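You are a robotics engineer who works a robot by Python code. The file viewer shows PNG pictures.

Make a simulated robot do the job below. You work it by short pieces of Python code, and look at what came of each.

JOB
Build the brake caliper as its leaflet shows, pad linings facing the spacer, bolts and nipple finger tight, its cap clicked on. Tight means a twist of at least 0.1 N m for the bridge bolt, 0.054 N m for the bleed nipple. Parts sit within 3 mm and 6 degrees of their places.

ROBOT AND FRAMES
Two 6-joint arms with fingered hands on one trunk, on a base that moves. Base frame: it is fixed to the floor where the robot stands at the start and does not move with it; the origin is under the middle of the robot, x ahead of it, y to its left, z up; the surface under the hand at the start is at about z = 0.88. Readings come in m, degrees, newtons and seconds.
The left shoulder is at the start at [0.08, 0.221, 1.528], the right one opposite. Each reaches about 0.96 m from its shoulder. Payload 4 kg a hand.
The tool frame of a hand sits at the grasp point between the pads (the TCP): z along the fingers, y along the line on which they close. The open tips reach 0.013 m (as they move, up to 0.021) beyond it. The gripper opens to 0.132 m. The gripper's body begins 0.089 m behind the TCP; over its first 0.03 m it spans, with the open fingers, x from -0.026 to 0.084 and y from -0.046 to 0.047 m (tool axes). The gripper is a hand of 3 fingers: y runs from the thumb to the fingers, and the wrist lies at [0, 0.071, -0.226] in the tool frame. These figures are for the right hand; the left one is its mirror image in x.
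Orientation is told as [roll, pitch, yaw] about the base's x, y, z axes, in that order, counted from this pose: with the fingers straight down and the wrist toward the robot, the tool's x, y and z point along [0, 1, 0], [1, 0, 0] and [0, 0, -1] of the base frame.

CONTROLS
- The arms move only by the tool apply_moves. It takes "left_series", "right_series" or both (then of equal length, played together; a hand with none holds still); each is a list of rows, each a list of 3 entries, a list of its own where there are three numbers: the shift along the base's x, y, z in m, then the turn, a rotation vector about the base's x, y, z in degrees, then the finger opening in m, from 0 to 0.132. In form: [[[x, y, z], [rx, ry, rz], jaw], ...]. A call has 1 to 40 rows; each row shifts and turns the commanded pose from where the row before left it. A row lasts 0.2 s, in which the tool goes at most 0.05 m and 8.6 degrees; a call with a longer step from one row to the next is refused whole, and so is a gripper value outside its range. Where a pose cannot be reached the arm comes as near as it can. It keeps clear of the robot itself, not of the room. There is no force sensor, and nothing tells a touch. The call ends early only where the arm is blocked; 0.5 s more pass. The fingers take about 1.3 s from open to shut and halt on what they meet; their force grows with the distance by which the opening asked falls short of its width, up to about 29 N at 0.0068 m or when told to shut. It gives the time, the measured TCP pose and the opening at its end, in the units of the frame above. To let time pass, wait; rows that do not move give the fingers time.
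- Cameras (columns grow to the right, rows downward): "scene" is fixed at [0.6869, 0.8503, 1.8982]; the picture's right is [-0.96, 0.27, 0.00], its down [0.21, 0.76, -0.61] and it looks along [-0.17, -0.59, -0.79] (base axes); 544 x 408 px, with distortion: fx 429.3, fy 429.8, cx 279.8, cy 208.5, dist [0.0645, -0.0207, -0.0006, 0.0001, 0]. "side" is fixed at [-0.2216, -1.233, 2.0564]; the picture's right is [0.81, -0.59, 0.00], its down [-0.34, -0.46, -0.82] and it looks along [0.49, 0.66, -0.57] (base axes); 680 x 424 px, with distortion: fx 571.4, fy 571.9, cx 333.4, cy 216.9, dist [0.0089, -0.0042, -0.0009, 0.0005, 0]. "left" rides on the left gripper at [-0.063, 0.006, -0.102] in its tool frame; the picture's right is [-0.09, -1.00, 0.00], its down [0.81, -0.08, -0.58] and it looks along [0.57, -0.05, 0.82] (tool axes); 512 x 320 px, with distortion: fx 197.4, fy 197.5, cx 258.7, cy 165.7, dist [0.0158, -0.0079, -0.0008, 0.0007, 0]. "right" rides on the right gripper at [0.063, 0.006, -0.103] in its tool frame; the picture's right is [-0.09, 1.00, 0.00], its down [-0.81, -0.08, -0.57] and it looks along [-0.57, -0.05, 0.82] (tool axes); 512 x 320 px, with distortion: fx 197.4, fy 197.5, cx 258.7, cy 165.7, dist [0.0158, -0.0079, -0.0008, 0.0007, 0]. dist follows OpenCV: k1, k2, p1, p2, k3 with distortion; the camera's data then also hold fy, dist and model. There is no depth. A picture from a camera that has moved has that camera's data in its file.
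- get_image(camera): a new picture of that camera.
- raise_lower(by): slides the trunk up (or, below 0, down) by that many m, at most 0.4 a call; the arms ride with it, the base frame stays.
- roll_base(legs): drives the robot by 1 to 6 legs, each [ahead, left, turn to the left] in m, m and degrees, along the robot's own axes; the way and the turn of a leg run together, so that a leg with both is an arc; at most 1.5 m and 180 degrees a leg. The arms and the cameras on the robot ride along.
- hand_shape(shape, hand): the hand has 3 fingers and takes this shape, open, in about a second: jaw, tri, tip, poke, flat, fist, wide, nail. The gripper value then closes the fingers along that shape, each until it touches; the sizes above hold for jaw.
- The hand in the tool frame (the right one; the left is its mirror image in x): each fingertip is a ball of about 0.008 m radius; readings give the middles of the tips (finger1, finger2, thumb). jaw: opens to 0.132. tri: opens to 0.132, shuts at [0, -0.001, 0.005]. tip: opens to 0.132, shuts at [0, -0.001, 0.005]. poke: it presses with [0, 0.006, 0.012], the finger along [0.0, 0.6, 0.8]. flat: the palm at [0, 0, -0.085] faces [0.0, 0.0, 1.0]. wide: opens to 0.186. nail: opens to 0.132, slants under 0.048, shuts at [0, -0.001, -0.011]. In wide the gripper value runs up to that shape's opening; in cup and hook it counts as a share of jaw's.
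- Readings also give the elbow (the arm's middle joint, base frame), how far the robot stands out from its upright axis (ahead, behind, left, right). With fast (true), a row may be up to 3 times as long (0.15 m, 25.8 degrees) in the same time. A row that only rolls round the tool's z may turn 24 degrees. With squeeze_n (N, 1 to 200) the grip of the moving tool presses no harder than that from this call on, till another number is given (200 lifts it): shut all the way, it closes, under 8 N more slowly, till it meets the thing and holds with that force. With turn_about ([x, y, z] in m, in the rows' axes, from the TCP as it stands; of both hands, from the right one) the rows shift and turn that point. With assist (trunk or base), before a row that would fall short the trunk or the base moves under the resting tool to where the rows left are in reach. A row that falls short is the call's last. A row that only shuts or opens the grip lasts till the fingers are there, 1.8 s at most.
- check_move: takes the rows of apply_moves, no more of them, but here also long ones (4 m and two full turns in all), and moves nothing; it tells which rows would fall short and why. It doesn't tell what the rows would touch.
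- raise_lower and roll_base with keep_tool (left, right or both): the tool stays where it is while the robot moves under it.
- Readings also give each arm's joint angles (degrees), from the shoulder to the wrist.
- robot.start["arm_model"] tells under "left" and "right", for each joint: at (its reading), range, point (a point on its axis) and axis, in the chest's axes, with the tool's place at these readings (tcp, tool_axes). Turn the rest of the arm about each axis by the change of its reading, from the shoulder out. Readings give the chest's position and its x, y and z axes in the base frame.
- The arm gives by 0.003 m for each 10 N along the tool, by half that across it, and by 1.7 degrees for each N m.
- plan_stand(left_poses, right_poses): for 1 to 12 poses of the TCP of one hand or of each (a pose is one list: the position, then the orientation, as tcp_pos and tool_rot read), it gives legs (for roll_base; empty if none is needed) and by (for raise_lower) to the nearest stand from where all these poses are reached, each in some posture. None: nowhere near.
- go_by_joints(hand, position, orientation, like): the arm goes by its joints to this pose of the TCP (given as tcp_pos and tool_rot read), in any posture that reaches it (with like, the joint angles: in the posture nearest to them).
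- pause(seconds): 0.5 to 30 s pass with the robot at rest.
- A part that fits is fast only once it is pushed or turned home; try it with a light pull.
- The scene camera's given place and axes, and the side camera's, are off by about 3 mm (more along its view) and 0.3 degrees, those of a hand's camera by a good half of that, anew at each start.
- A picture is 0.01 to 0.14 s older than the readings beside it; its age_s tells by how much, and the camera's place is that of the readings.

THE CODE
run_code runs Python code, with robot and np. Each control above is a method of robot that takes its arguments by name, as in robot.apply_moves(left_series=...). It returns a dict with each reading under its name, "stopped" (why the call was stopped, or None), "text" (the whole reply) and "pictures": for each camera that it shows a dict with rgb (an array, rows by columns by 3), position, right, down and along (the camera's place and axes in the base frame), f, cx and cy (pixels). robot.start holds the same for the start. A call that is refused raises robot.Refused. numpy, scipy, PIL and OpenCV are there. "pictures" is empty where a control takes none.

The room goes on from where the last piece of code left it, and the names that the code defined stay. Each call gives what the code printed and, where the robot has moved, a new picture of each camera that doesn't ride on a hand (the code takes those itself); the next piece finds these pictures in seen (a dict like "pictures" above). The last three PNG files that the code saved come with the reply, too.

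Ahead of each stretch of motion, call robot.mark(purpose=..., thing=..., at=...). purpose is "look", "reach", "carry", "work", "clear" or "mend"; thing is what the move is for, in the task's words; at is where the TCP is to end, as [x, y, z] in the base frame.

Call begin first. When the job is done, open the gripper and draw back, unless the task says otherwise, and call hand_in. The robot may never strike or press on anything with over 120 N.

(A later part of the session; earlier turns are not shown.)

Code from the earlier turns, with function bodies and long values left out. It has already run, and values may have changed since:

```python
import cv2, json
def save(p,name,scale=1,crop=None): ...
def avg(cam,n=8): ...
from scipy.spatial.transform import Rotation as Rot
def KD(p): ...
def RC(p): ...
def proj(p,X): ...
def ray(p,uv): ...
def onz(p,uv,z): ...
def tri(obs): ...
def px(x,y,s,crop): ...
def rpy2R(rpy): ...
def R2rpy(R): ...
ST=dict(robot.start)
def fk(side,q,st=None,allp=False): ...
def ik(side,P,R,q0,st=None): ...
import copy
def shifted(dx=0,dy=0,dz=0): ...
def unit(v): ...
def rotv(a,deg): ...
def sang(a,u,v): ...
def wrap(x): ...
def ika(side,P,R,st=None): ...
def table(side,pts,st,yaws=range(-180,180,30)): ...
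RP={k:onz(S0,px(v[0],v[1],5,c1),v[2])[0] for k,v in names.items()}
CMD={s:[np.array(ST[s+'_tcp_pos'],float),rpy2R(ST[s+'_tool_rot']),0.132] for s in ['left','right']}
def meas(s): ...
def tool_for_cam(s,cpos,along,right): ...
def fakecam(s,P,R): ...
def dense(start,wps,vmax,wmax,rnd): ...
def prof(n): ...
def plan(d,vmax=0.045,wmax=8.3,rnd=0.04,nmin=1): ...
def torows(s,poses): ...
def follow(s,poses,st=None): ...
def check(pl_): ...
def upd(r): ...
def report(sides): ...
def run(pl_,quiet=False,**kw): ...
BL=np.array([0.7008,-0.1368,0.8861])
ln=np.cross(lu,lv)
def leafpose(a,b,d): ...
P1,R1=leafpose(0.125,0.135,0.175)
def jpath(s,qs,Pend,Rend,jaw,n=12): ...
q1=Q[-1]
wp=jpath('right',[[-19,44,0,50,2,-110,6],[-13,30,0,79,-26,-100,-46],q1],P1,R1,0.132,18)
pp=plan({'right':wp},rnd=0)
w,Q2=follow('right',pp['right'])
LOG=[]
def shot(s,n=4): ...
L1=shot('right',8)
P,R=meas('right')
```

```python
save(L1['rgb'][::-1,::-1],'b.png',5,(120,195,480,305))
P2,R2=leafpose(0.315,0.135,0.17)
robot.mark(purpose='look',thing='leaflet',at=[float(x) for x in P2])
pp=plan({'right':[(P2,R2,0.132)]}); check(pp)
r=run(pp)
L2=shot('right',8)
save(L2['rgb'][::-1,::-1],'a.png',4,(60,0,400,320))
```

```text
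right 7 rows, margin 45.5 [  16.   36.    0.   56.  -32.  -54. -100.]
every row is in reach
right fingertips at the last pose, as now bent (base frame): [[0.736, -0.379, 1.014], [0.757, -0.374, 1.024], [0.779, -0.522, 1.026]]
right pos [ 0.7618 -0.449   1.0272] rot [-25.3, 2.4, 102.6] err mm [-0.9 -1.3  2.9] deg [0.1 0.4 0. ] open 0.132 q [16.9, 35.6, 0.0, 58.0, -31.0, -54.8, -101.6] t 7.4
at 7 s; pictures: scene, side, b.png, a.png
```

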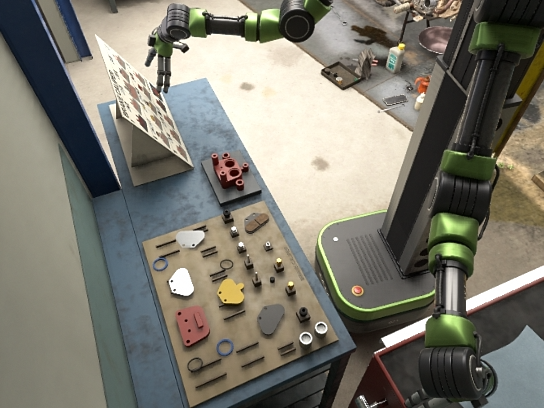

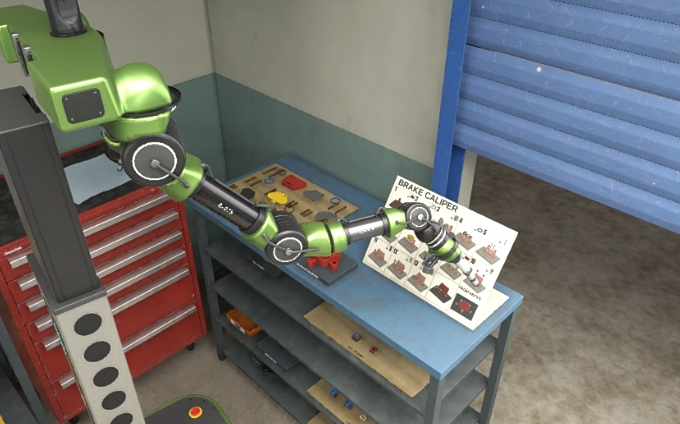

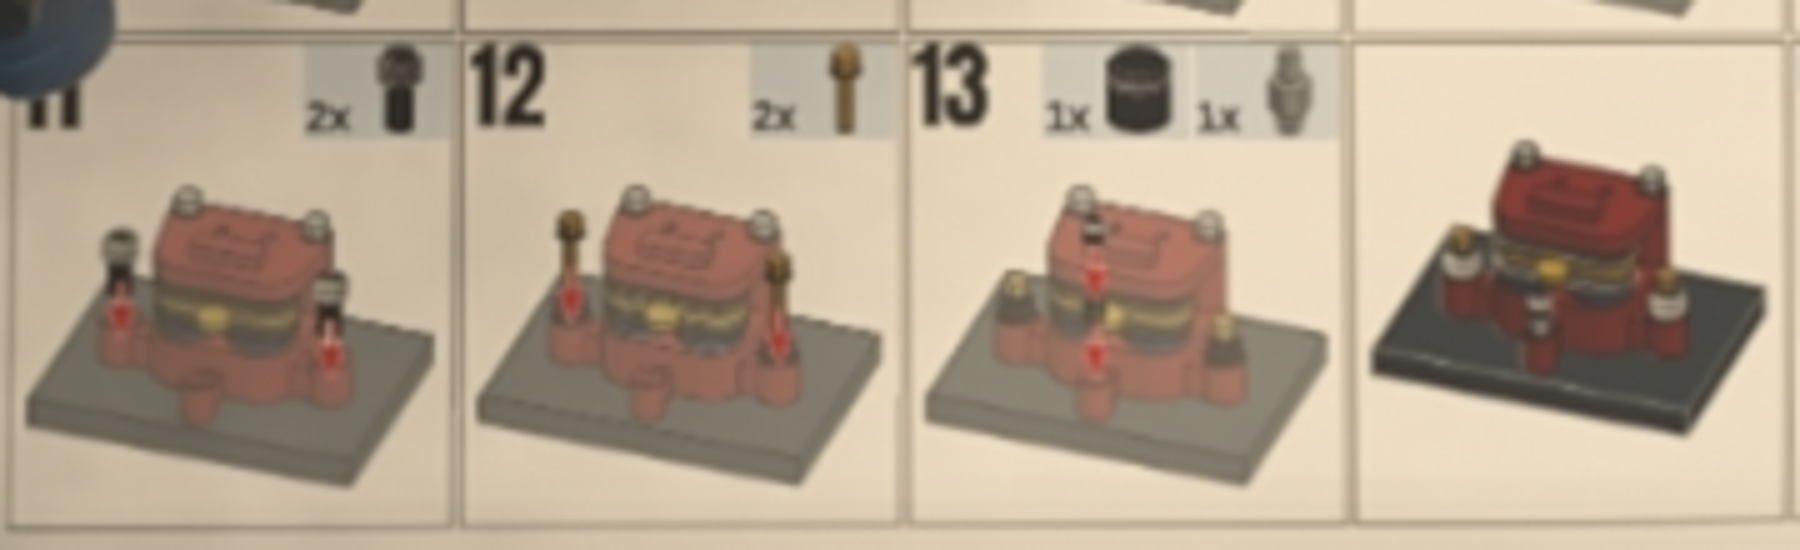

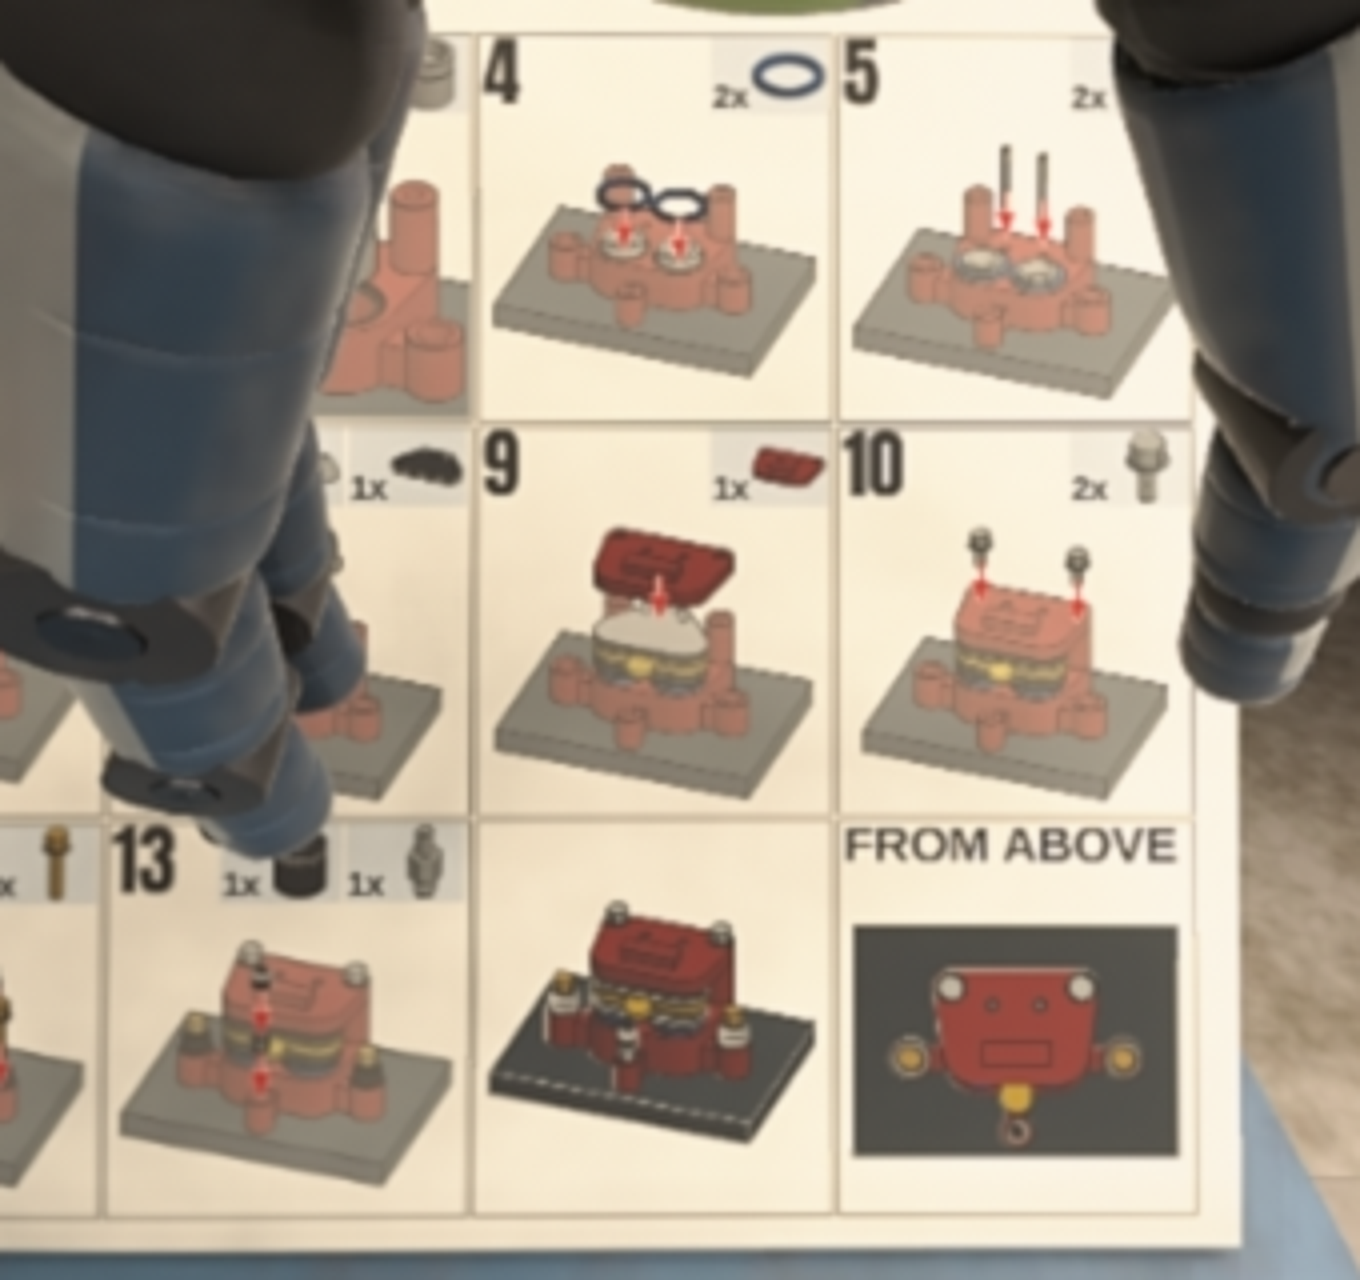

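```python
S1=avg('scene',12); D1=avg('side',12)
def ortho(p,cx,cy,z,w,h,res,interp=cv2.INTER_CUBIC):
    # top view: picture up = +x, picture left = +y
    nx,ny=int(round(w/res)),int(round(h/res))
    J,I=np.meshgrid(np.arange(nx),np.arange(ny))
    X=np.c_[(cx+(ny/2-I.ravel())*res),(cy+(nx/2-J.ravel())*res),np.full(I.size,z)]
    uv=proj(p,X).astype(np.float32)
    return cv2.remap(p['rgb'],uv[:,0].reshape(ny,nx),uv[:,1].reshape(ny,nx),interp)
def grid(im,cx,cy,res,step,col=(0,255,255)):
    im=im.copy(); ny,nx=im.shape[:2]
    for x in np.arange(np.ceil((cx-ny/2*res)/step)*step,cx+ny/2*res,step):
        i=int(round(ny/2-(x-cx)/res)); cv2.line(im,(0,i),(14,i),col,1); cv2.putText(im,'%.3f'%x,(16,i+4),0,.45,col,1)
        for y in np.arange(np.ceil((cy-nx/2*res)/step)*step,cy+nx/2*res,step):
            j=int(round(nx/2-(y-cy)/res)); cv2.drawMarker(im,(j,i),col,cv2.MARKER_CROSS,7,1)
    for y in np.arange(np.ceil((cy-nx/2*res)/step)*step,cy+nx/2*res,step):
        j=int(round(nx/2-(y-cy)/res)); cv2.putText(im,'%.3f'%y,(j-20,14),0,.45,col,1)
    return im
save(grid(ortho(S1,0.66,0.2,0.888,0.8,0.5,0.0005),0.66,0.2,0.0005,0.05),'a.png')
save(D1,'b.png',8,(190,158,370,290))
```

```text
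at 7 s; pictures: a.png, b.png
```

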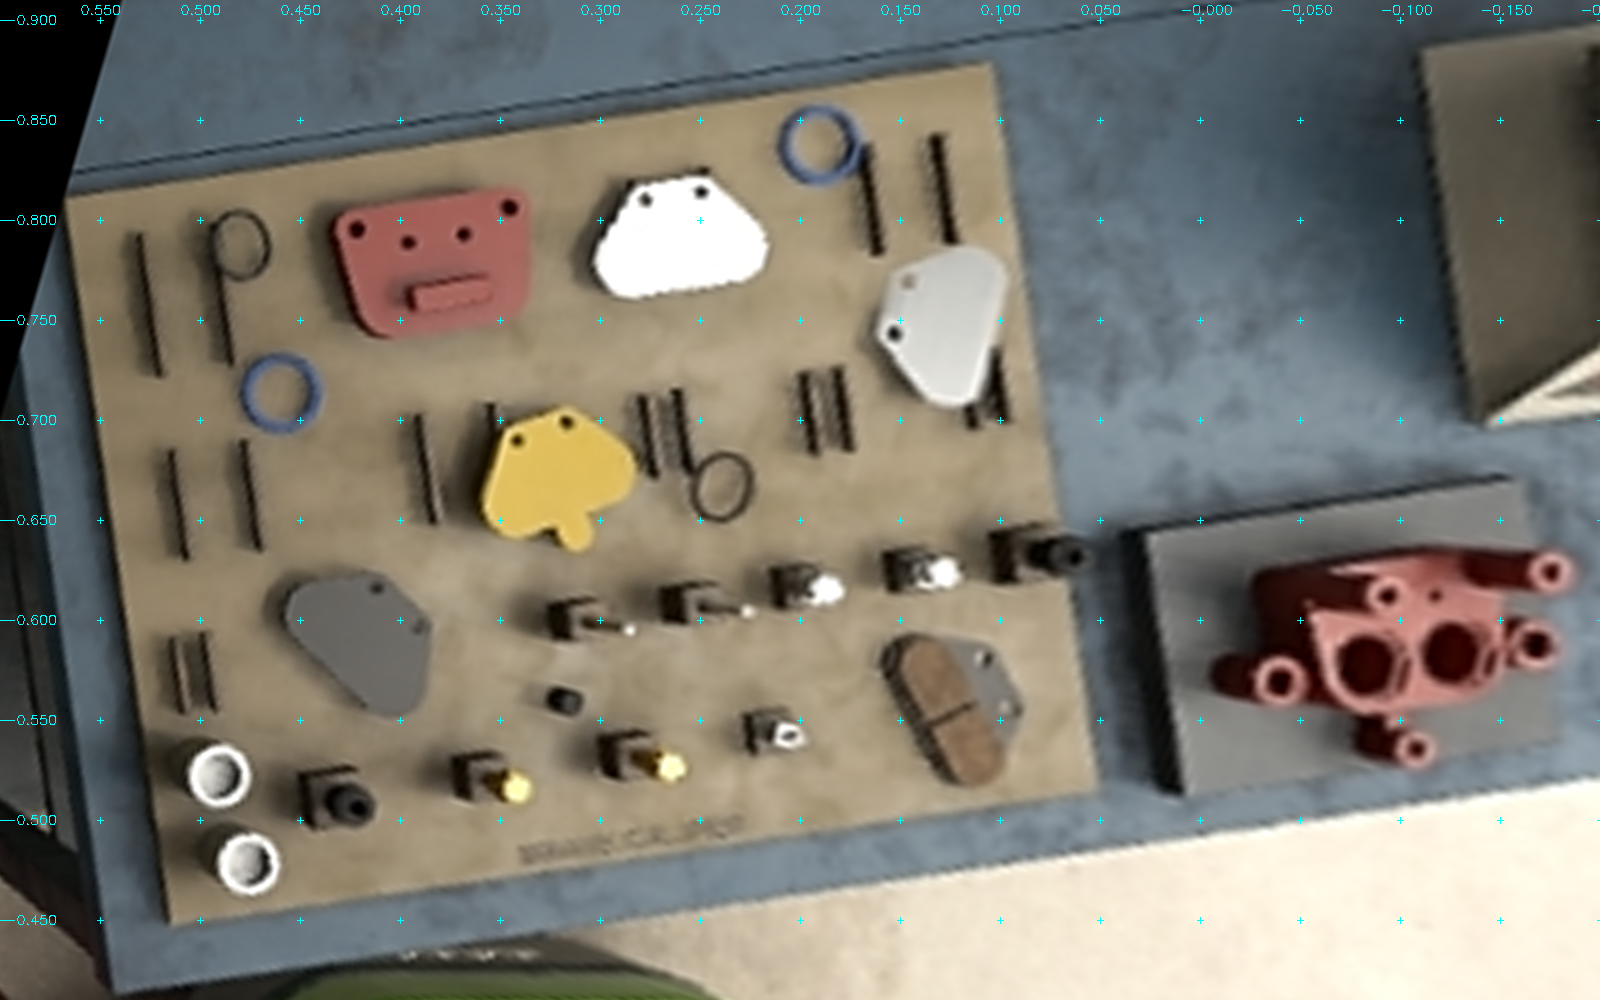

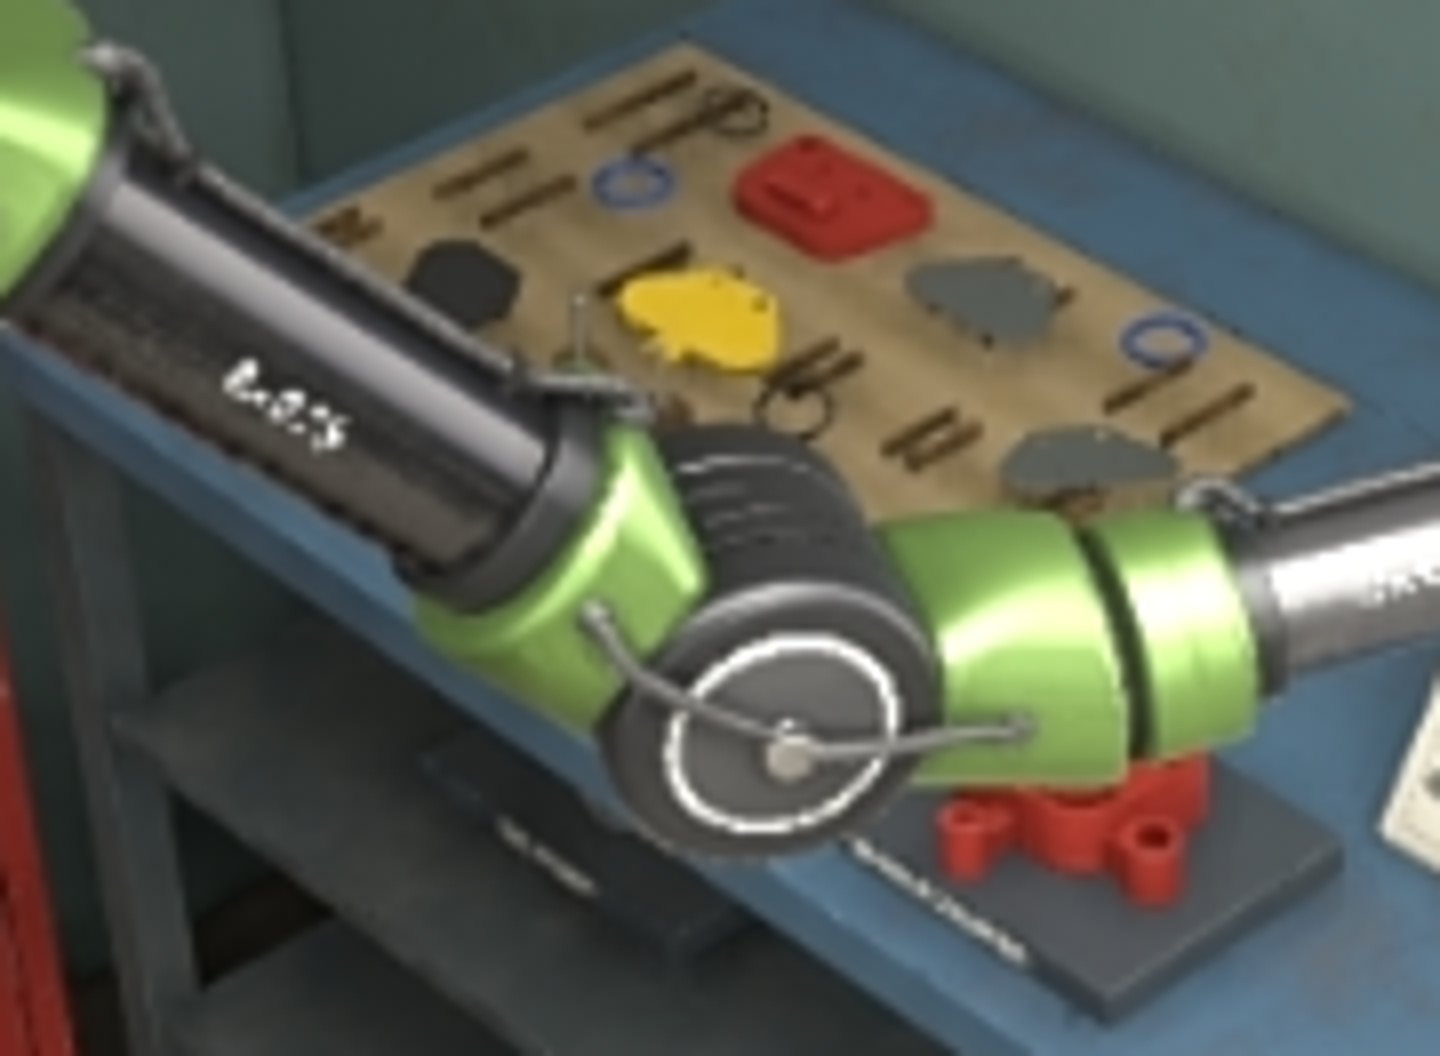

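```python
ST0=dict(robot.start)
def shifted(dx=0,dy=0,dz=0):
    st=dict(ST0); st['chest position']=np.array(ST0['chest position'])+[dx,dy,dz]; return st
def branch(s,P,R,st):
    so=[x for x in ika(s,P,R,st) if x[1][3]>12 and x[1][5]<0]
    return so[0] if so else (-99,np.zeros(7))
yaws=list(range(-210,-45,10))
for dx,dz in [(0.1,-0.1),(0.1,0.055),(0.12,-0.07),(0.12,0.055)]:
    print(dx,dz); print(' '*10,*['%4d'%y for y in yaws])
    for k,P in [('body.94',(0.587,-0.062,0.94)),('body.99',(0.587,-0.062,0.99)),('bolt',(0.631,-0.095,0.985))]+[(k,(RP[k][0],RP[k][1],0.89)) for k in ['seal1','seal2','boot1','boot2','pist1','shim1','shim2','bridge','spacer','pad1','pad2']]:
        o=[]
        for y in yaws:
            m,q=branch('left',P,rpy2R([0,0,y]),shifted(dx,0,dz)); o.append('%4d'%m if m>0 else '   .')
        print('%-10s'%k,*o)
F=np.array([0.597,-0.061,0.945])
def obs_pose(az,el,rho,roll,uv):
    d=np.array([np.cos(np.radians(el))*np.cos(np.radians(az)),np.cos(np.radians(el))*np.sin(np.radians(az)),np.sin(np.radians(el))])
    a=-d; r=unit(np.cross(a,[0,0,1])); r=rotv(a,roll)@r; M=np.c_[r,np.cross(a,r),a]
    v=unit([(uv[0]-258.7)/197.4,(uv[1]-165.7)/197.5,1]); A=Rot.align_vectors([[0,0,1]],[v])[0].as_matrix()
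    M=M@A
    return tool_for_cam('right',F+rho*d,M[:,2],M[:,0])
res=[]
for az in [215,225,235,245]:
  for roll in range(-180,180,15):
    for uv in [(258,70),(160,75),(350,70)]:
        P,R=obs_pose(az,30,0.195,roll,uv)
        ms=[branch('right',P,R,shifted(0.11,0,dz)) for dz in (-0.09,0.055)]
        pts=np.array([P+R@np.array(t) for t in [(0.02,.08,.01),(-0.02,.08,.01),(0,-.08,.01),(0.02,.08,-.04),(-.02,.08,-.04),(0,-.08,-.04),(0.084,0,-.1),(-.03,0,-.1)]])
        res.append((min(ms[0][0],ms[1][0]),az,roll,uv,pts[:,2].min(),np.linalg.norm((pts-F)[:,:2],axis=1).min(),ms[0][1],ms[1][1]))
for x in res:
    if x[0]>8 and x[4]>0.91 and x[5]>0.09: print(round(x[0]),x[1:4],round(x[4],3),round(x[5],3),x[6].round(),x[7].round())
```

```text
0.1 -0.1
           -210 -200 -190 -180 -170 -160 -150 -140 -130 -120 -110 -100  -90  -80  -70  -60  -50
body.94       .    8   18   28   29   24   19   13    8    2    .    .    .    .    .    .    .
body.99       .    6   16   25   22   18   13    8    2    .    .    .    .    .    .    .    .
bolt          .    7   17   27   27   22   17   12    7    1    .    .    .    .    .    .    .
seal1        29   18    6    .    1   13   25   35   34   29   23   17   11    6    0    .    .
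seal2        40   45   36   23   10    .    1   15   28   41   43   38   30   16    .    .    .
boot1        29   16    2    .    9   23   35   46   41   35   26    .    .    .    .    .    .
boot2        37   42   33   22    9    .    .   12   24   35   41   36   31   26   21   16   12
pist1        18   24   30   35   28   17    5    .    3   15   26   36   31   25   19   13    7
shim1        18    5    .    3   16   27   38   39   34   29   23   18   13    9    5    2    0
shim2        34   22   10    .    0   13   25   36   44   39   34   29   24   20   17   16    .
bridge       45   36   25   12    .    .   11   23   35   46   41   36   31   27   23   21    .
spacer       38   29   18    6    .    2   14   25   35   35   29   24   18   12    7    1    .
pad1         12    .    .    9   21   31   33   28   22   15    9    3    .    .    .    .    .
pad2         28   34   33   23   11    .    .    8   20   31   35   30   24   18   12    7    1
0.1 0.055
           -210 -200 -190 -180 -170 -160 -150 -140 -130 -120 -110 -100  -90  -80  -70  -60  -50
body.94       .   14   28   41   51   45   39   33   28   22   18   13   10    7    5    3    2
body.99       .   12   24   36   44   38   32   26   21   15   10    5    1    .    .    .    .
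bolt          .   13   26   38   48   42   37   31   26   21   17   13   10    8    8    9    .
seal1        43   29   13    .    6   23   38   50   56   50   44   38   33   28   25   21   19
seal2         .    .    .    .    .    .    .    .    .    .    .    .    .    .    .    .    .
boot1         .    .    .    .    .    .    .    .    .    .    .    .    .    .    .    .    .
boot2        17   28   33   37   20    0    4   24   36   33   26    .    .    .    .    .    .
pist1        38   44   51   53   41   27   11    .    8   24   39   51   52   45   39   33   27
shim1        32   13    .   10   29   40   36   31   21    .    .    .    .    .    .    .    .
shim2         .   14   22    1    7   21    .    .    .    .    .    .    .    .    .    .    .
bridge        .    .    .    .    .    .    .    .    .    .    .    .    .    .    .    .    .
spacer       55   43   29   13    .    6   23   38   51   57   51   45   40   35   30   27   25
pad1         20    3    .   16   32   45   55   49   42   35   29   24   18   13    9    6    3
pad2         50   56   48   35   20    3    .   16   31   45   56   51   45   39   33   28   23
0.12 -0.07
           -210 -200 -190 -180 -170 -160 -150 -140 -130 -120 -110 -100  -90  -80  -70  -60  -50
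body.94       .   10   21   32   32   27   21   15   10    4    .    .    .    .    .    .    .
body.99       .    9   19   28   25   20   15    9    4    .    .    .    .    .    .    .    .
bolt          .    9   20   29   29   24   19   14    8    3    .    .    .    .    .    .    .
seal1        31   20    7    .    2   15   26   37   37   32   26   20   14    8    3    .    .
seal2        41   46   38   26   12    .    1   15   29   41   45   40   33   22    .    .    .
boot1        30   17    2    .   10   24   37   48   43   37   30   12    .    .    .    .    .
boot2        39   45   36   24   11    .    .   12   24   36   45   39   34   28   23   18   14
pist1        20   26   32   38   33   21    9    .    1   14   26   37   36   30   23   17   11
shim1        18    6    .    4   17   29   40   42   36   31   25   20   15   11    7    4    1
shim2        36   24   11    .    0   13   26   38   46   41   36   31   26   22   18   16    .
bridge       47   39   27   14    0    .   11   24   36   47   44   38   33   29   25   22    .
spacer       41   31   20    8    .    2   14   26   37   38   32   27   21   15    9    4    .
pad1         12    .    .   11   24   35   36   31   25   18   12    6    0    .    .    .    .
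pad2         31   37   37   26   14    1    .    8   20   32   39   34   28   22   16   10    4
0.12 0.055
           -210 -200 -190 -180 -170 -160 -150 -140 -130 -120 -110 -100  -90  -80  -70  -60  -50
body.94       1   16   30   42   49   43   37   31   26   20   15   11    7    4    2    0    .
body.99       0   13   26   38   42   37   31   25   19   13    8    3    .    .    .    .    .
bolt          0   14   27   39   46   40   35   29   24   19   14   10    6    4    2    1    0
seal1        43   29   13    .    6   22   37   50   55   49   43   37   31   26   22   18   15
seal2         .    .    .    .    .    .    .    .    .    .    .    .    .    .    .    .    .
boot1         .    .    .    .    .    .    .    .    .    .    .    .    .    .    .    .    .
boot2        33   38   42   37   20    1    2   21   38   42   38   32   24    .    .    .    .
pist1        36   43   49   55   44   30   15    .    5   22   37   49   53   46   40   33   27
shim1        29   12    .   10   28   43   45   41   36   28   13    .    .    .    .    .    .
shim2        29   33   21    0    5   25   33   28   19    .    .    .    .    .    .    .    .
bridge        .   15   25   28    6    1   23   26   18    .    .    .    .    .    .    .    .
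spacer       55   43   29   13    .    5   22   37   50   56   50   44   38   33   28   24   21
pad1         19    2    0   18   33   47   54   48   41   34   28   22   17   12    8    4    1
pad2         48   54   49   36   22    5    .   14   29   43   55   51   45   38   33   27   22
14 (215, -15, (258, 70)) 0.919 0.103 [  20.  -23.    0.  115.   61. -101.   -4.] [ 20. -17.   0.  85.  60. -89. -25.]
19 (215, 0, (258, 70)) 0.932 0.109 [ 20. -26.   0. 114.  70. -96.   5.] [ 20. -18.   0.  83.  69. -88. -17.]
26 (215, 15, (258, 70)) 0.915 0.111 [ 18. -29.   0. 113.  79. -89.  14.] [ 18. -20.   0.  81.  80. -85.  -8.]
10 (225, 15, (258, 70)) 0.915 0.111 [  23.  -21.    0.  108.   78. -105.   14.] [ 23. -13.   0.  76.  73. -99. -10.]
at 7 s; pictures: none, as the robot has not moved
```

```python
SH=np.array([0.11,0,-0.08])
PO,RO=obs_pose(219,30,0.195,4,(258,72)); print(PO,R2rpy(RO))
qo=branch('right',PO-SH,RO,ST)[1]; print(qo)
qa=np.array(ST['right_joint angles'])
wpR=jpath('right',[(qa+qo)/2+np.array([0,0,0,12,0,0,0]),qo],PO-SH,RO,0.132,20)
Yz=lambda y: rpy2R([0,0,y])
PL=np.array([RP['seal1'][0],RP['seal1'][1],0.955])
wpL=[(CMD['left'][0]+[0.06,-0.12,0.02],Yz(-40),0.11),(np.array([0.47,0.40,1.045]),Yz(-90),0.08),(PL-SH,Yz(-140),0.045)]
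pp=plan({'left':wpL,'right':wpR},rnd=0.05)
check(pp)
w,Q2=follow('right',pp['right'])
for b,q in zip(pp['right'],Q2): print(b[0],R2rpy(b[1]).round(),q.round(),[float(round((b[0]+b[1]@np.array(t)-BL)@ln,3)) for t in [(0,.075,.005),(0,-.075,.005)]], (b[0]+b[1]@np.array((0,.075,.005))),(b[0]+b[1]@np.array((0,-.075,.005))))
```

```text
[ 0.5201 -0.1177  0.9474] [ 69.5009  -1.6909 -51.2773]
[  21.5171  -23.4229    0.      109.5863   72.2282 -100.0769    5.0504]
left 27 rows, margin 2.6 [  -4.    9.    0.  104.  -27.  -82. -140.]
right 27 rows, margin 14.9 [  22.  -23.    0.  110.   72. -100.    5.]
right hand would fall short: row 27 (row 27: the arm would meet the robot's body; short by 0.008 m and 2.0 degrees; the last pose is in reach with the trunk moved by 0.05 m; with assist the robot looks for a place from which the rows are in reach)
left fingertips at the last pose, as now bent (base frame): [[0.492, 0.198, 1.031], [0.508, 0.18, 1.031], [0.614, 0.285, 1.032]]
right fingertips at the last pose, as now bent (base frame): [[0.461, -0.171, 1.041], [0.455, -0.177, 1.019], [0.365, -0.058, 1.026]]
[ 0.7619 -0.4426  1.025 ] [-27.   1. 101.] [ 17.  35.   0.  58. -30. -54. -99.] [0.05, 0.042] [ 0.7494 -0.3687  1.0195] [ 0.7788 -0.5158  1.0217]
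[ 0.76   -0.4317  1.0266] [-31.  -3.  99.] [ 17.  34.   0.  61. -27. -56. -96.] [0.05, 0.044] [ 0.7511 -0.357   1.0263] [ 0.7739 -0.5051  1.0182]
[ 0.7567 -0.417   1.0295] [-35.  -9.  96.] [ 17.  31.   0.  64. -23. -58. -92.] [0.053, 0.046] [ 0.7521 -0.3423  1.0367] [ 0.7668 -0.4899  1.0142]
[ 0.7522 -0.4024  1.0333] [-38. -15.  93.] [ 17.  29.   0.  68. -19. -60. -88.] [0.058, 0.049] [ 0.7515 -0.3287  1.0483] [ 0.7591 -0.4737  1.0106]
[ 0.7465 -0.3878  1.0376] [-41. -21.  91.] [ 17.  26.   0.  72. -15. -61. -84.] [0.064, 0.053] [ 0.7491 -0.3163  1.0606] [ 0.7505 -0.4565  1.0075]
[ 0.7395 -0.3733  1.0422] [-43. -27.  88.] [ 18.  24.   0.  76. -10. -63. -79.] [0.073, 0.058] [ 0.745  -0.3051  1.0732] [ 0.741  -0.4384  1.0046]
[ 0.731  -0.3591  1.0466] [-45. -34.  86.] [ 18.  21.   0.  79.  -6. -65. -75.] [0.083, 0.064] [ 0.7391 -0.2953  1.0855] [ 0.7303 -0.4195  1.0018]
[ 0.7212 -0.3451  1.0506] [-46. -41.  83.] [ 18.  19.   0.  82.  -2. -67. -71.] [0.094, 0.07] [ 0.7316 -0.2867  1.0969] [ 0.7185 -0.3997  0.9991]
[ 0.7101 -0.3313  1.0538] [-45. -48.  80.] [ 18.  16.   0.  85.   3. -69. -66.] [0.106, 0.078] [ 0.7226 -0.2795  1.1067] [ 0.7054 -0.3793  0.9961]
[ 0.6977 -0.3179  1.0559] [-43. -54.  76.] [ 18.  14.   0.  88.   7. -71. -62.] [0.117, 0.086] [ 0.7124 -0.2733  1.1146] [ 0.691  -0.3584  0.9929]
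[ 0.6842 -0.3047  1.0566] [-39. -61.  69.] [ 19.  12.   0.  91.  11. -73. -58.] [0.129, 0.096] [ 0.7013 -0.2683  1.1201] [ 0.6754 -0.3371  0.9893]
[ 0.6698 -0.2919  1.0557] [-30. -66.  59.] [ 19.   9.   0.  93.  16. -75. -53.] [0.14, 0.106] [ 0.6894 -0.264   1.1227] [ 0.6586 -0.3156  0.9853]
[ 0.6546 -0.2794  1.0533] [-16. -71.  43.] [ 19.   7.   0.  95.  20. -77. -49.] [0.151, 0.116] [ 0.6769 -0.2604  1.1225] [ 0.6407 -0.2942  0.9809]
[ 0.6387 -0.2671  1.05  ] [  5. -73.  21.] [ 19.   4.   0.  97.  24. -78. -45.] [0.16, 0.128] [ 0.664  -0.257   1.1201] [ 0.6221 -0.273   0.977 ]
[ 0.6223 -0.2549  1.047 ] [ 27. -71.  -2.] [ 19.   2.   0.  98.  28. -80. -40.] [0.17, 0.141] [ 0.6505 -0.2538  1.1166] [ 0.6028 -0.2518  0.9744]
[ 0.6054 -0.2428  1.0442] [ 44. -68. -20.] [ 20.  -0.   0. 100.  32. -82. -36.] [0.179, 0.155] [ 0.6365 -0.2504  1.1122] [ 0.583  -0.2309  0.9735]
[ 0.588  -0.2306  1.0418] [ 54. -62. -31.] [ 20.  -3.   0. 101.  36. -84. -32.] [0.189, 0.171] [ 0.622  -0.2466  1.1069] [ 0.5627 -0.2104  0.974 ]
[ 0.5701 -0.2184  1.0395] [ 61. -56. -39.] [ 20.  -5.   0. 103.  40. -86. -28.] [0.198, 0.187] [ 0.6069 -0.2422  1.1006] [ 0.542  -0.1903  0.9757]
[ 0.5517 -0.2061  1.0375] [ 65. -50. -43.] [ 20.  -8.   0. 104.  45. -88. -23.] [0.208, 0.205] [ 0.5912 -0.237   1.0935] [ 0.5209 -0.1708  0.9787]
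[ 0.5329 -0.1937  1.0355] [ 67. -43. -46.] [ 20. -10.   0. 105.  49. -90. -19.] [0.217, 0.223] [ 0.5749 -0.231   1.0855] [ 0.4995 -0.1519  0.9827]
[ 0.5137 -0.1812  1.0337] [ 69. -36. -48.] [ 21. -12.   0. 106.  53. -91. -15.] [0.227, 0.242] [ 0.558  -0.224   1.0769] [ 0.4778 -0.1338  0.9877]
[ 0.4941 -0.1687  1.0321] [ 69. -30. -50.] [ 21. -14.   0. 107.  57. -93. -11.] [0.237, 0.262] [ 0.5404 -0.216   1.0677] [ 0.4561 -0.1166  0.9935]
[ 0.4741 -0.1561  1.0306] [ 70. -23. -50.] [ 21. -17.   0. 108.  60. -95.  -7.] [0.247, 0.282] [ 0.5221 -0.207   1.0581] [ 0.4342 -0.1003  1.    ]
[ 0.4538 -0.1436  1.0293] [ 70. -16. -51.] [ 21. -19.   0. 109.  64. -97.  -3.] [0.257, 0.303] [ 0.5031 -0.1971  1.0483] [ 0.4123 -0.085   1.007 ]
[ 0.4331 -0.1312  1.0283] [ 70.  -9. -51.] [ 21. -21.   0. 109.  68. -98.   1.] [0.268, 0.324] [ 0.4833 -0.1862  1.0385] [ 0.3905 -0.0708  1.0146]
[ 0.4174 -0.122   1.0277] [ 70.  -4. -51.] [  21.  -23.    0.  110.   71. -100.    4.] [0.277, 0.339] [ 0.468  -0.1775  1.0312] [ 0.3743 -0.0608  1.0206]
[ 0.4101 -0.1177  1.0274] [ 70.  -2. -51.] [  22.  -23.    0.  110.   72. -100.    5.] [0.281, 0.347] [ 0.4607 -0.1733  1.0278] [ 0.3669 -0.0563  1.0234]
at 7 s; pictures: scene, side
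```

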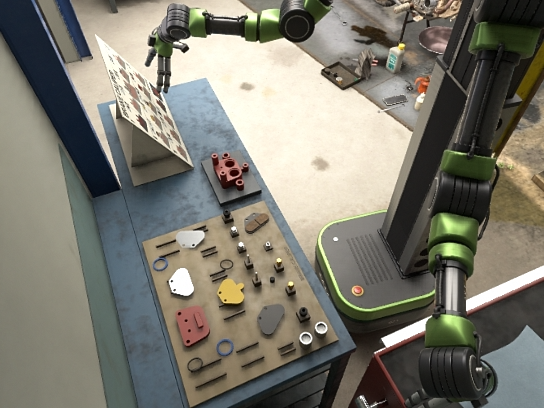

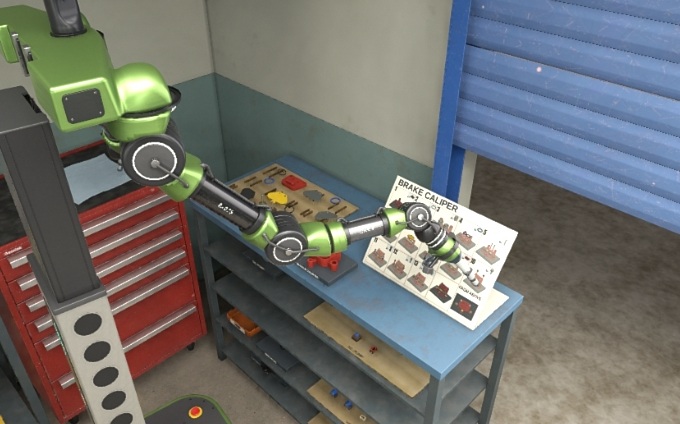

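```python
SH=np.array([0.115,0,-0.065])
for az,el,roll in [(219,30,4),(224,30,6),(224,33,0),(228,33,6),(222,33,4)]:
    PO,RO=obs_pose(az,el,0.195,roll,(258,72)); m,qo=branch('right',PO-SH,RO,ST)
    wpR=jpath('right',[(qa+qo)/2+np.array([0,0,0,8,0,0,0]),qo],PO-SH,RO,0.132,20)
    pp=plan({'right':wpR},rnd=0.05)
    print(az,el,roll,qo.round(),fk('right',qo,allp=True)[2][3],robot.check_move(right_series=torows('right',pp['right']))['text'][:150])
for k,y in [('seal2',-125),('boot1',-145),('bridge',-171.5),('bridge',-135),('shim2',-171.5),('shim2',-185)]:
    print(k,y,branch('left',(RP[k][0],RP[k][1],0.88),Yz(y),shifted(*SH)))
```

```text
219 30 4 [  22.  -24.    0.  107.   72. -100.    2.] [-0.0282 -0.1776  1.1697] right hand would fall short: row 27 (row 27: the arm would meet the robot's body; short by 0.009 m and 2.0 degrees; the last pose is in reach with the
224 30 6 [  24.  -20.    0.  104.   72. -106.    3.] [-0.0064 -0.1836  1.1633] every row is in reach
right fingertips at the last pose, as now bent (base frame): [[0.464, -0.173, 1.024], [0.458, -0.179, 1.002], [0.359, -0.067, 1.
224 33 0 [  23.  -19.    0.  107.   67. -108.    3.] [-0.0007 -0.1878  1.1616] every row is in reach
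right fingertips at the last pose, as now bent (base frame): [[0.47, -0.172, 1.035], [0.465, -0.18, 1.013], [0.36, -0.073, 1.011
228 33 6 [  23.  -17.    0.  105.   70. -111.    6.] [ 0.0113 -0.1916  1.1588] every row is in reach
right fingertips at the last pose, as now bent (base frame): [[0.472, -0.173, 1.029], [0.466, -0.18, 1.007], [0.36, -0.075, 1.01
222 33 4 [  22.  -21.    0.  108.   70. -104.    6.] [-0.0153 -0.1828  1.1655] every row is in reach
right fingertips at the last pose, as now bent (base frame): [[0.463, -0.172, 1.031], [0.456, -0.179, 1.008], [0.36, -0.065, 1.0
seal2 -125 (np.float64(38.23778592773908), array([  19.966 ,   36.3313,    0.    ,   46.8028,  -27.8763,  -52.1101, -133.7622]))
boot1 -145 (np.float64(43.89618083723457), array([  -6.9517,   36.8469,    0.    ,   45.8962,  -31.5617,  -55.1794, -126.1177]))
bridge -171.5 (np.float64(2.9908061081886217), array([ 17.0088,  25.4481,   0.    ,  64.8993,   7.0382, -50.8705, 169.0092]))
bridge -135 (np.float64(32.16582601221526), array([  12.4354,   27.2313,    0.    ,   62.0711,  -24.4943,  -56.5618, -139.8342]))
shim2 -171.5 (np.float64(-1.3566454619987383), array([   3.2905,   23.2984,    0.    ,   68.2368,   -4.2662,  -51.7281, -173.3566]))
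shim2 -185 (np.float64(4.810717247389221), array([  5.0961,  23.428 ,   0.    ,  68.038 ,   8.1955, -52.1897, 167.1893]))
at 7 s; pictures: scene, side
```

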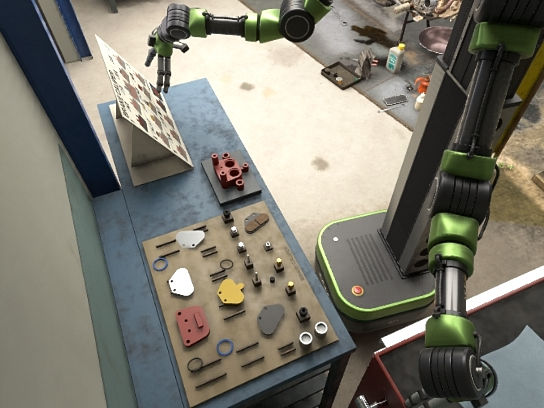

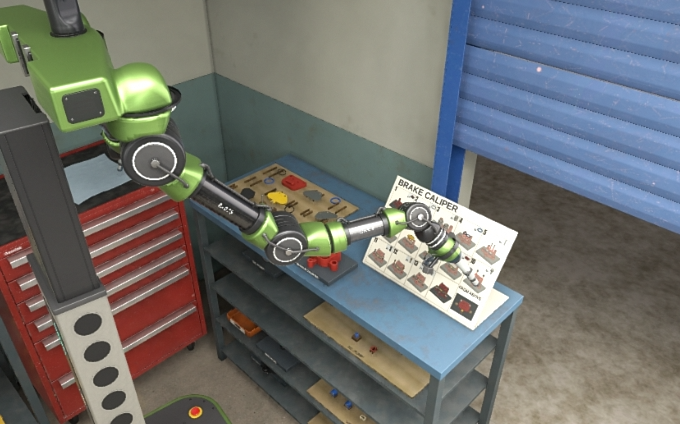

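```python
for dx,dz in [(0.055,-0.16),(0.055,0.055),(0.07,-0.13),(0.07,0.055)]:
    print(dx,dz); print(' '*10,*['%4d'%y for y in yaws])
    for k,P in [('body.94',(0.587,-0.062,0.94)),('body.98',(0.587,-0.062,0.98)),('bolt',(0.631,-0.095,0.985))]+[(k,(RP[k][0],RP[k][1],0.885)) for k in ['seal1','seal2','boot1','pist1','shim1','shim2','bridge','spacer','pad1','pad2']]:
        o=[]
        for y in yaws:
            m,q=branch('left',P,rpy2R([0,0,y]),shifted(dx,0,dz)); o.append('%4d'%m if m>0 else '   .')
        print('%-10s'%k,*o)
for dx,dz in [(0.055,-0.16),(0.055,0.055)]:
  for az,el,roll in [(219,30,4),(224,30,6),(224,30,12),(228,30,10)]:
    PO,RO=obs_pose(az,el,0.195,roll,(258,72)); m,qo=branch('right',PO,RO,shifted(dx,0,dz))
    print(dx,dz,az,el,roll,qo.round(),fk('right',qo,ST0,allp=True)[2][3])
```

```text
0.055 -0.16
           -210 -200 -190 -180 -170 -160 -150 -140 -130 -120 -110 -100  -90  -80  -70  -60  -50
body.94       .    3   13   23   25   20   16   11    5    0    .    .    .    .    .    .    .
body.98       .    3   12   20   19   15   11    6    1    .    .    .    .    .    .    .    .
bolt          .    3   13   22   23   19   15   10    5    0    .    .    .    .    .    .    .
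seal1        26   15    5    .    1   12   22   32   29   24   19   13    8    3    .    .    .
seal2        30   37   33   21    7    .    3   16   29   39   33   23    .    .    .    .    .
boot1        28   15    2    .    9   22   35   35   28    .    .    .    .    .    .    .    .
pist1        14   20   25   30   20   10    .    .    6   16   26   27   22   16   11    5    .
shim1        17    5    .    2   13   24   35   36   32   27   22   17   13    9    6    4    .
shim2        32   20    8    .    0   12   24   35   42   37   33   28   25   23    .    .    .
bridge       44   33   22   10    .    .   11   23   34   43   39   35   31   28    .    .    .
spacer       33   25   15    4    .    2   13   23   33   30   25   19   14    9    3    .    .
pad1         11    0    .    5   16   26   27   22   17   11    5    .    .    .    .    .    .
pad2         24   29   27   17    7    .    .    9   19   29   28   23   18   12    7    1    .
0.055 0.055
           -210 -200 -190 -180 -170 -160 -150 -140 -130 -120 -110 -100  -90  -80  -70  -60  -50
body.94       .   10   25   38   50   49   44   38   33   28   23   20   18   17    .    .    .
body.98       .    9   22   34   46   43   38   32   27   21   16   12    9    6    4    2    2
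bolt          .   10   24   36   48   47   42   37   32   28   25    .    .    .    .    .    .
seal1        45   31   14    .    7   25   40   51   48   45   40   34   25    .    .    .    .
seal2         .    .    .    .    .    .    .    .    .    .    .    .    .    .    .    .    .
boot1         .    .    .    .    .    .    .    .    .    .    .    .    .    .    .    .    .
pist1        42   49   55   49   36   21    4    .   15   30   44   56   51   45   39   33   27
shim1         .    .    .    .    .    .    .    .    .    .    .    .    .    .    .    .    .
shim2         .    .    .    .    .    .    .    .    .    .    .    .    .    .    .    .    .
bridge        .    .    .    .    .    .    .    .    .    .    .    .    .    .    .    .    .
spacer       46   45   30   12    .    9   27   43   46   43   38   32   22    .    .    .    .
pad1         22    5    .   14   30   43   55   52   45   39   33   27   22   18   14   11    8
pad2         54   58   46   33   17    .    3   20   36   49   59   53   47   42   36   32   29
0.07 -0.13
           -210 -200 -190 -180 -170 -160 -150 -140 -130 -120 -110 -100  -90  -80  -70  -60  -50
body.94       .    5   15   25   27   23   18   13    7    2    .    .    .    .    .    .    .
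body.98       .    4   13   23   22   18   13    8    3    .    .    .    .    .    .    .    .
bolt          .    5   15   24   25   21   17   12    7    2    .    .    .    .    .    .    .
seal1        27   17    5    .    1   13   23   34   32   27   22   16   10    5    0    .    .
seal2        31   38   35   22    9    .    3   17   30   40   34   25    .    .    .    .    .
boot1        29   16    2    .    9   23   36   37   30   17    .    .    .    .    .    .    .
pist1        17   23   28   33   23   13    1    .    5   16   27   32   26   21   15    9    3
shim1        18    6    .    2   14   26   37   39   34   29   24   19   14   10    7    6    7
shim2        33   21    9    .    0   13   25   36   44   39   35   30   26   23    .    .    .
bridge       46   35   23   11    .    .   11   24   35   46   41   37   32   29    .    .    .
spacer       36   27   16    5    .    2   13   24   35   33   28   22   17   11    6    1    .
pad1         12    0    .    7   18   28   31   25   20   14    8    2    .    .    .    .    .
pad2         27   32   30   20    9    .    .    9   20   31   32   27   21   16   10    4    .
0.07 0.055
           -210 -200 -190 -180 -170 -160 -150 -140 -130 -120 -110 -100  -90  -80  -70  -60  -50
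body.94       .   12   26   39   50   48   42   36   31   26   21   17   14   12   12   12    .
body.98       .   10   23   35   46   42   36   31   25   20   15   10    6    3    1    .    .
bolt          .   11   24   37   48   46   40   35   30   25   22   19    .    .    .    .    .
seal1        44   30   13    .    7   24   39   52   53   50   46   41   35   27   11    .    .
seal2         .    .    .    .    .    .    .    .    .    .    .    .    .    .    .    .    .
boot1         .    .    .    .    .    .    .    .    .    .    .    .    .    .    .    .    .
pist1        41   47   54   51   38   23    7    .   13   29   43   54   52   45   39   33   27
shim1        19   20    .   14   21    .    .    .    .    .    .    .    .    .    .    .    .
shim2         .    .    .    .    .    .    .    .    .    .    .    .    .    .    .    .    .
bridge        .    .    .    .    .    .    .    .    .    .    .    .    .    .    .    .    .
spacer       51   44   30   13    .    8   26   41   52   48   45   40   34   25    .    .    .
pad1         22    5    .   14   30   44   56   51   44   38   32   26   21   16   12    9    6
pad2         53   59   47   34   18    0    1   19   34   48   59   52   46   41   35   31   26
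0.055 -0.16 219 30 4 [  17.  -16.    0.  117.   75. -100.   21.] [ 0.0159 -0.2008  1.1578]
0.055 -0.16 224 30 6 [  19.  -12.    0.  114.   77. -106.   22.] [ 0.0382 -0.2064  1.1544]
0.055 -0.16 224 30 12 [  19.  -14.    0.  115.   80. -103.   26.] [ 0.0288 -0.2035  1.1557]
0.055 -0.16 228 30 10 [  20.  -10.    0.  111.   80. -109.   24.] [ 0.0524 -0.2109  1.153 ]
0.055 0.055 219 30 4 [ 17.  -8.   0.  73.  72. -90. -14.] [ 0.0624 -0.2154  1.1523]
0.055 0.055 224 30 6 [ 19.  -5.   0.  70.  70. -95. -15.] [ 0.0851 -0.2226  1.152 ]
0.055 0.055 224 30 12 [ 19.  -6.   0.  70.  74. -95. -10.] [ 0.0792 -0.2206  1.1519]
0.055 0.055 228 30 10 [ 20.  -2.   0.  66.  70. -99. -13.] [ 0.1016 -0.2288  1.1527]
at 7 s; pictures: none, as the robot has not moved
```

```python
SH=np.array([0.06,0,-0.15])
PO,RO=obs_pose(224,30,0.195,6,(258,72)); m,qo=branch('right',PO-SH,RO,ST)
wpR=jpath('right',[(qa+qo)/2+np.array([0,0,0,6,0,0,0]),qo],PO-SH,RO,0.132,20)
PL=np.array([RP['seal1'][0],RP['seal1'][1],0.965])
wpL=[(CMD['left'][0]+[0.06,-0.11,0.015],Yz(-40),0.11),(np.array([0.50,0.40,1.08]),Yz(-95),0.08),(PL-SH,Yz(-150),0.045)]
pp=plan({'left':wpL,'right':wpR},rnd=0.05)
check(pp)
w,Q2=follow('right',pp['right'])
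print('leaflet clearance',min(min(float(round((b[0]+b[1]@np.array(t)-BL)@ln,3)) for t in [(0,.075,.005),(0,-.075,.005)]) for b in pp['right']))
txt=robot.check_move(**{s+'_series':torows(s,ps) for s,ps in pp.items()})['text']
if 'every row is in reach' in txt:
    robot.mark(purpose='reach',thing='piston seal',at=[float(x) for x in PL])
    upd(robot.hand_shape(shape='nail',hand='left')); print(ST['left_opening'],ST['left_fingertips'])
    r=run(pp); print(ST['left_fingertips'],ST['chest position'],ST['trunk travel left (down, up)'])
    A=shot('left'); B=shot('right'); save(A,'a.png',2); save(B,'b.png',2)
```

```text
left 27 rows, margin 2.7 [  -2.   19.    0.  104.  -20.  -88. -153.]
right 27 rows, margin 9.1 [  19.  -13.    0.  113.   76. -106.   20.]
every row is in reach
left fingertips at the last pose, as now bent (base frame): [[0.537, 0.21, 1.111], [0.549, 0.189, 1.111], [0.672, 0.274, 1.112]]
right fingertips at the last pose, as now bent (base frame): [[0.519, -0.173, 1.109], [0.513, -0.179, 1.087], [0.415, -0.067, 1.098]]
leaflet clearance 0.042
0.1318 [[-0.0124, 0.0745, 0.0055], [0.0114, 0.0734, 0.0057], [-0.0003, -0.0744, 0.0045]]
left pos [0.6073 0.2361 1.1166] rot [-0.1, 0.0, -150.0] err mm [ 0.5 -1.8  1.6] deg [0.1 0.1 0. ] open 0.0445 q [-2.4, 19.0, 0.0, 104.3, -20.3, -88.1, -153.3] t 14.9
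right pos [ 0.4637 -0.1259  1.0989] rot [69.6, 0.0, -47.2] err mm [-0.6 -3.   1.4] deg [ 0.1 -0.1  0.1] open 0.132 q [19.9, -13.8, 0.0, 114.0, 76.6, -106.6, 19.7] t 14.9
[[-0.0122, 0.0309, -0.0104], [0.0121, 0.0307, -0.0109], [-0.0001, -0.0313, -0.0114]] [0.0038, -0.0003, 1.5275] [-0.781, 0.059]
at 15 s; pictures: scene, side, a.png, b.png
```

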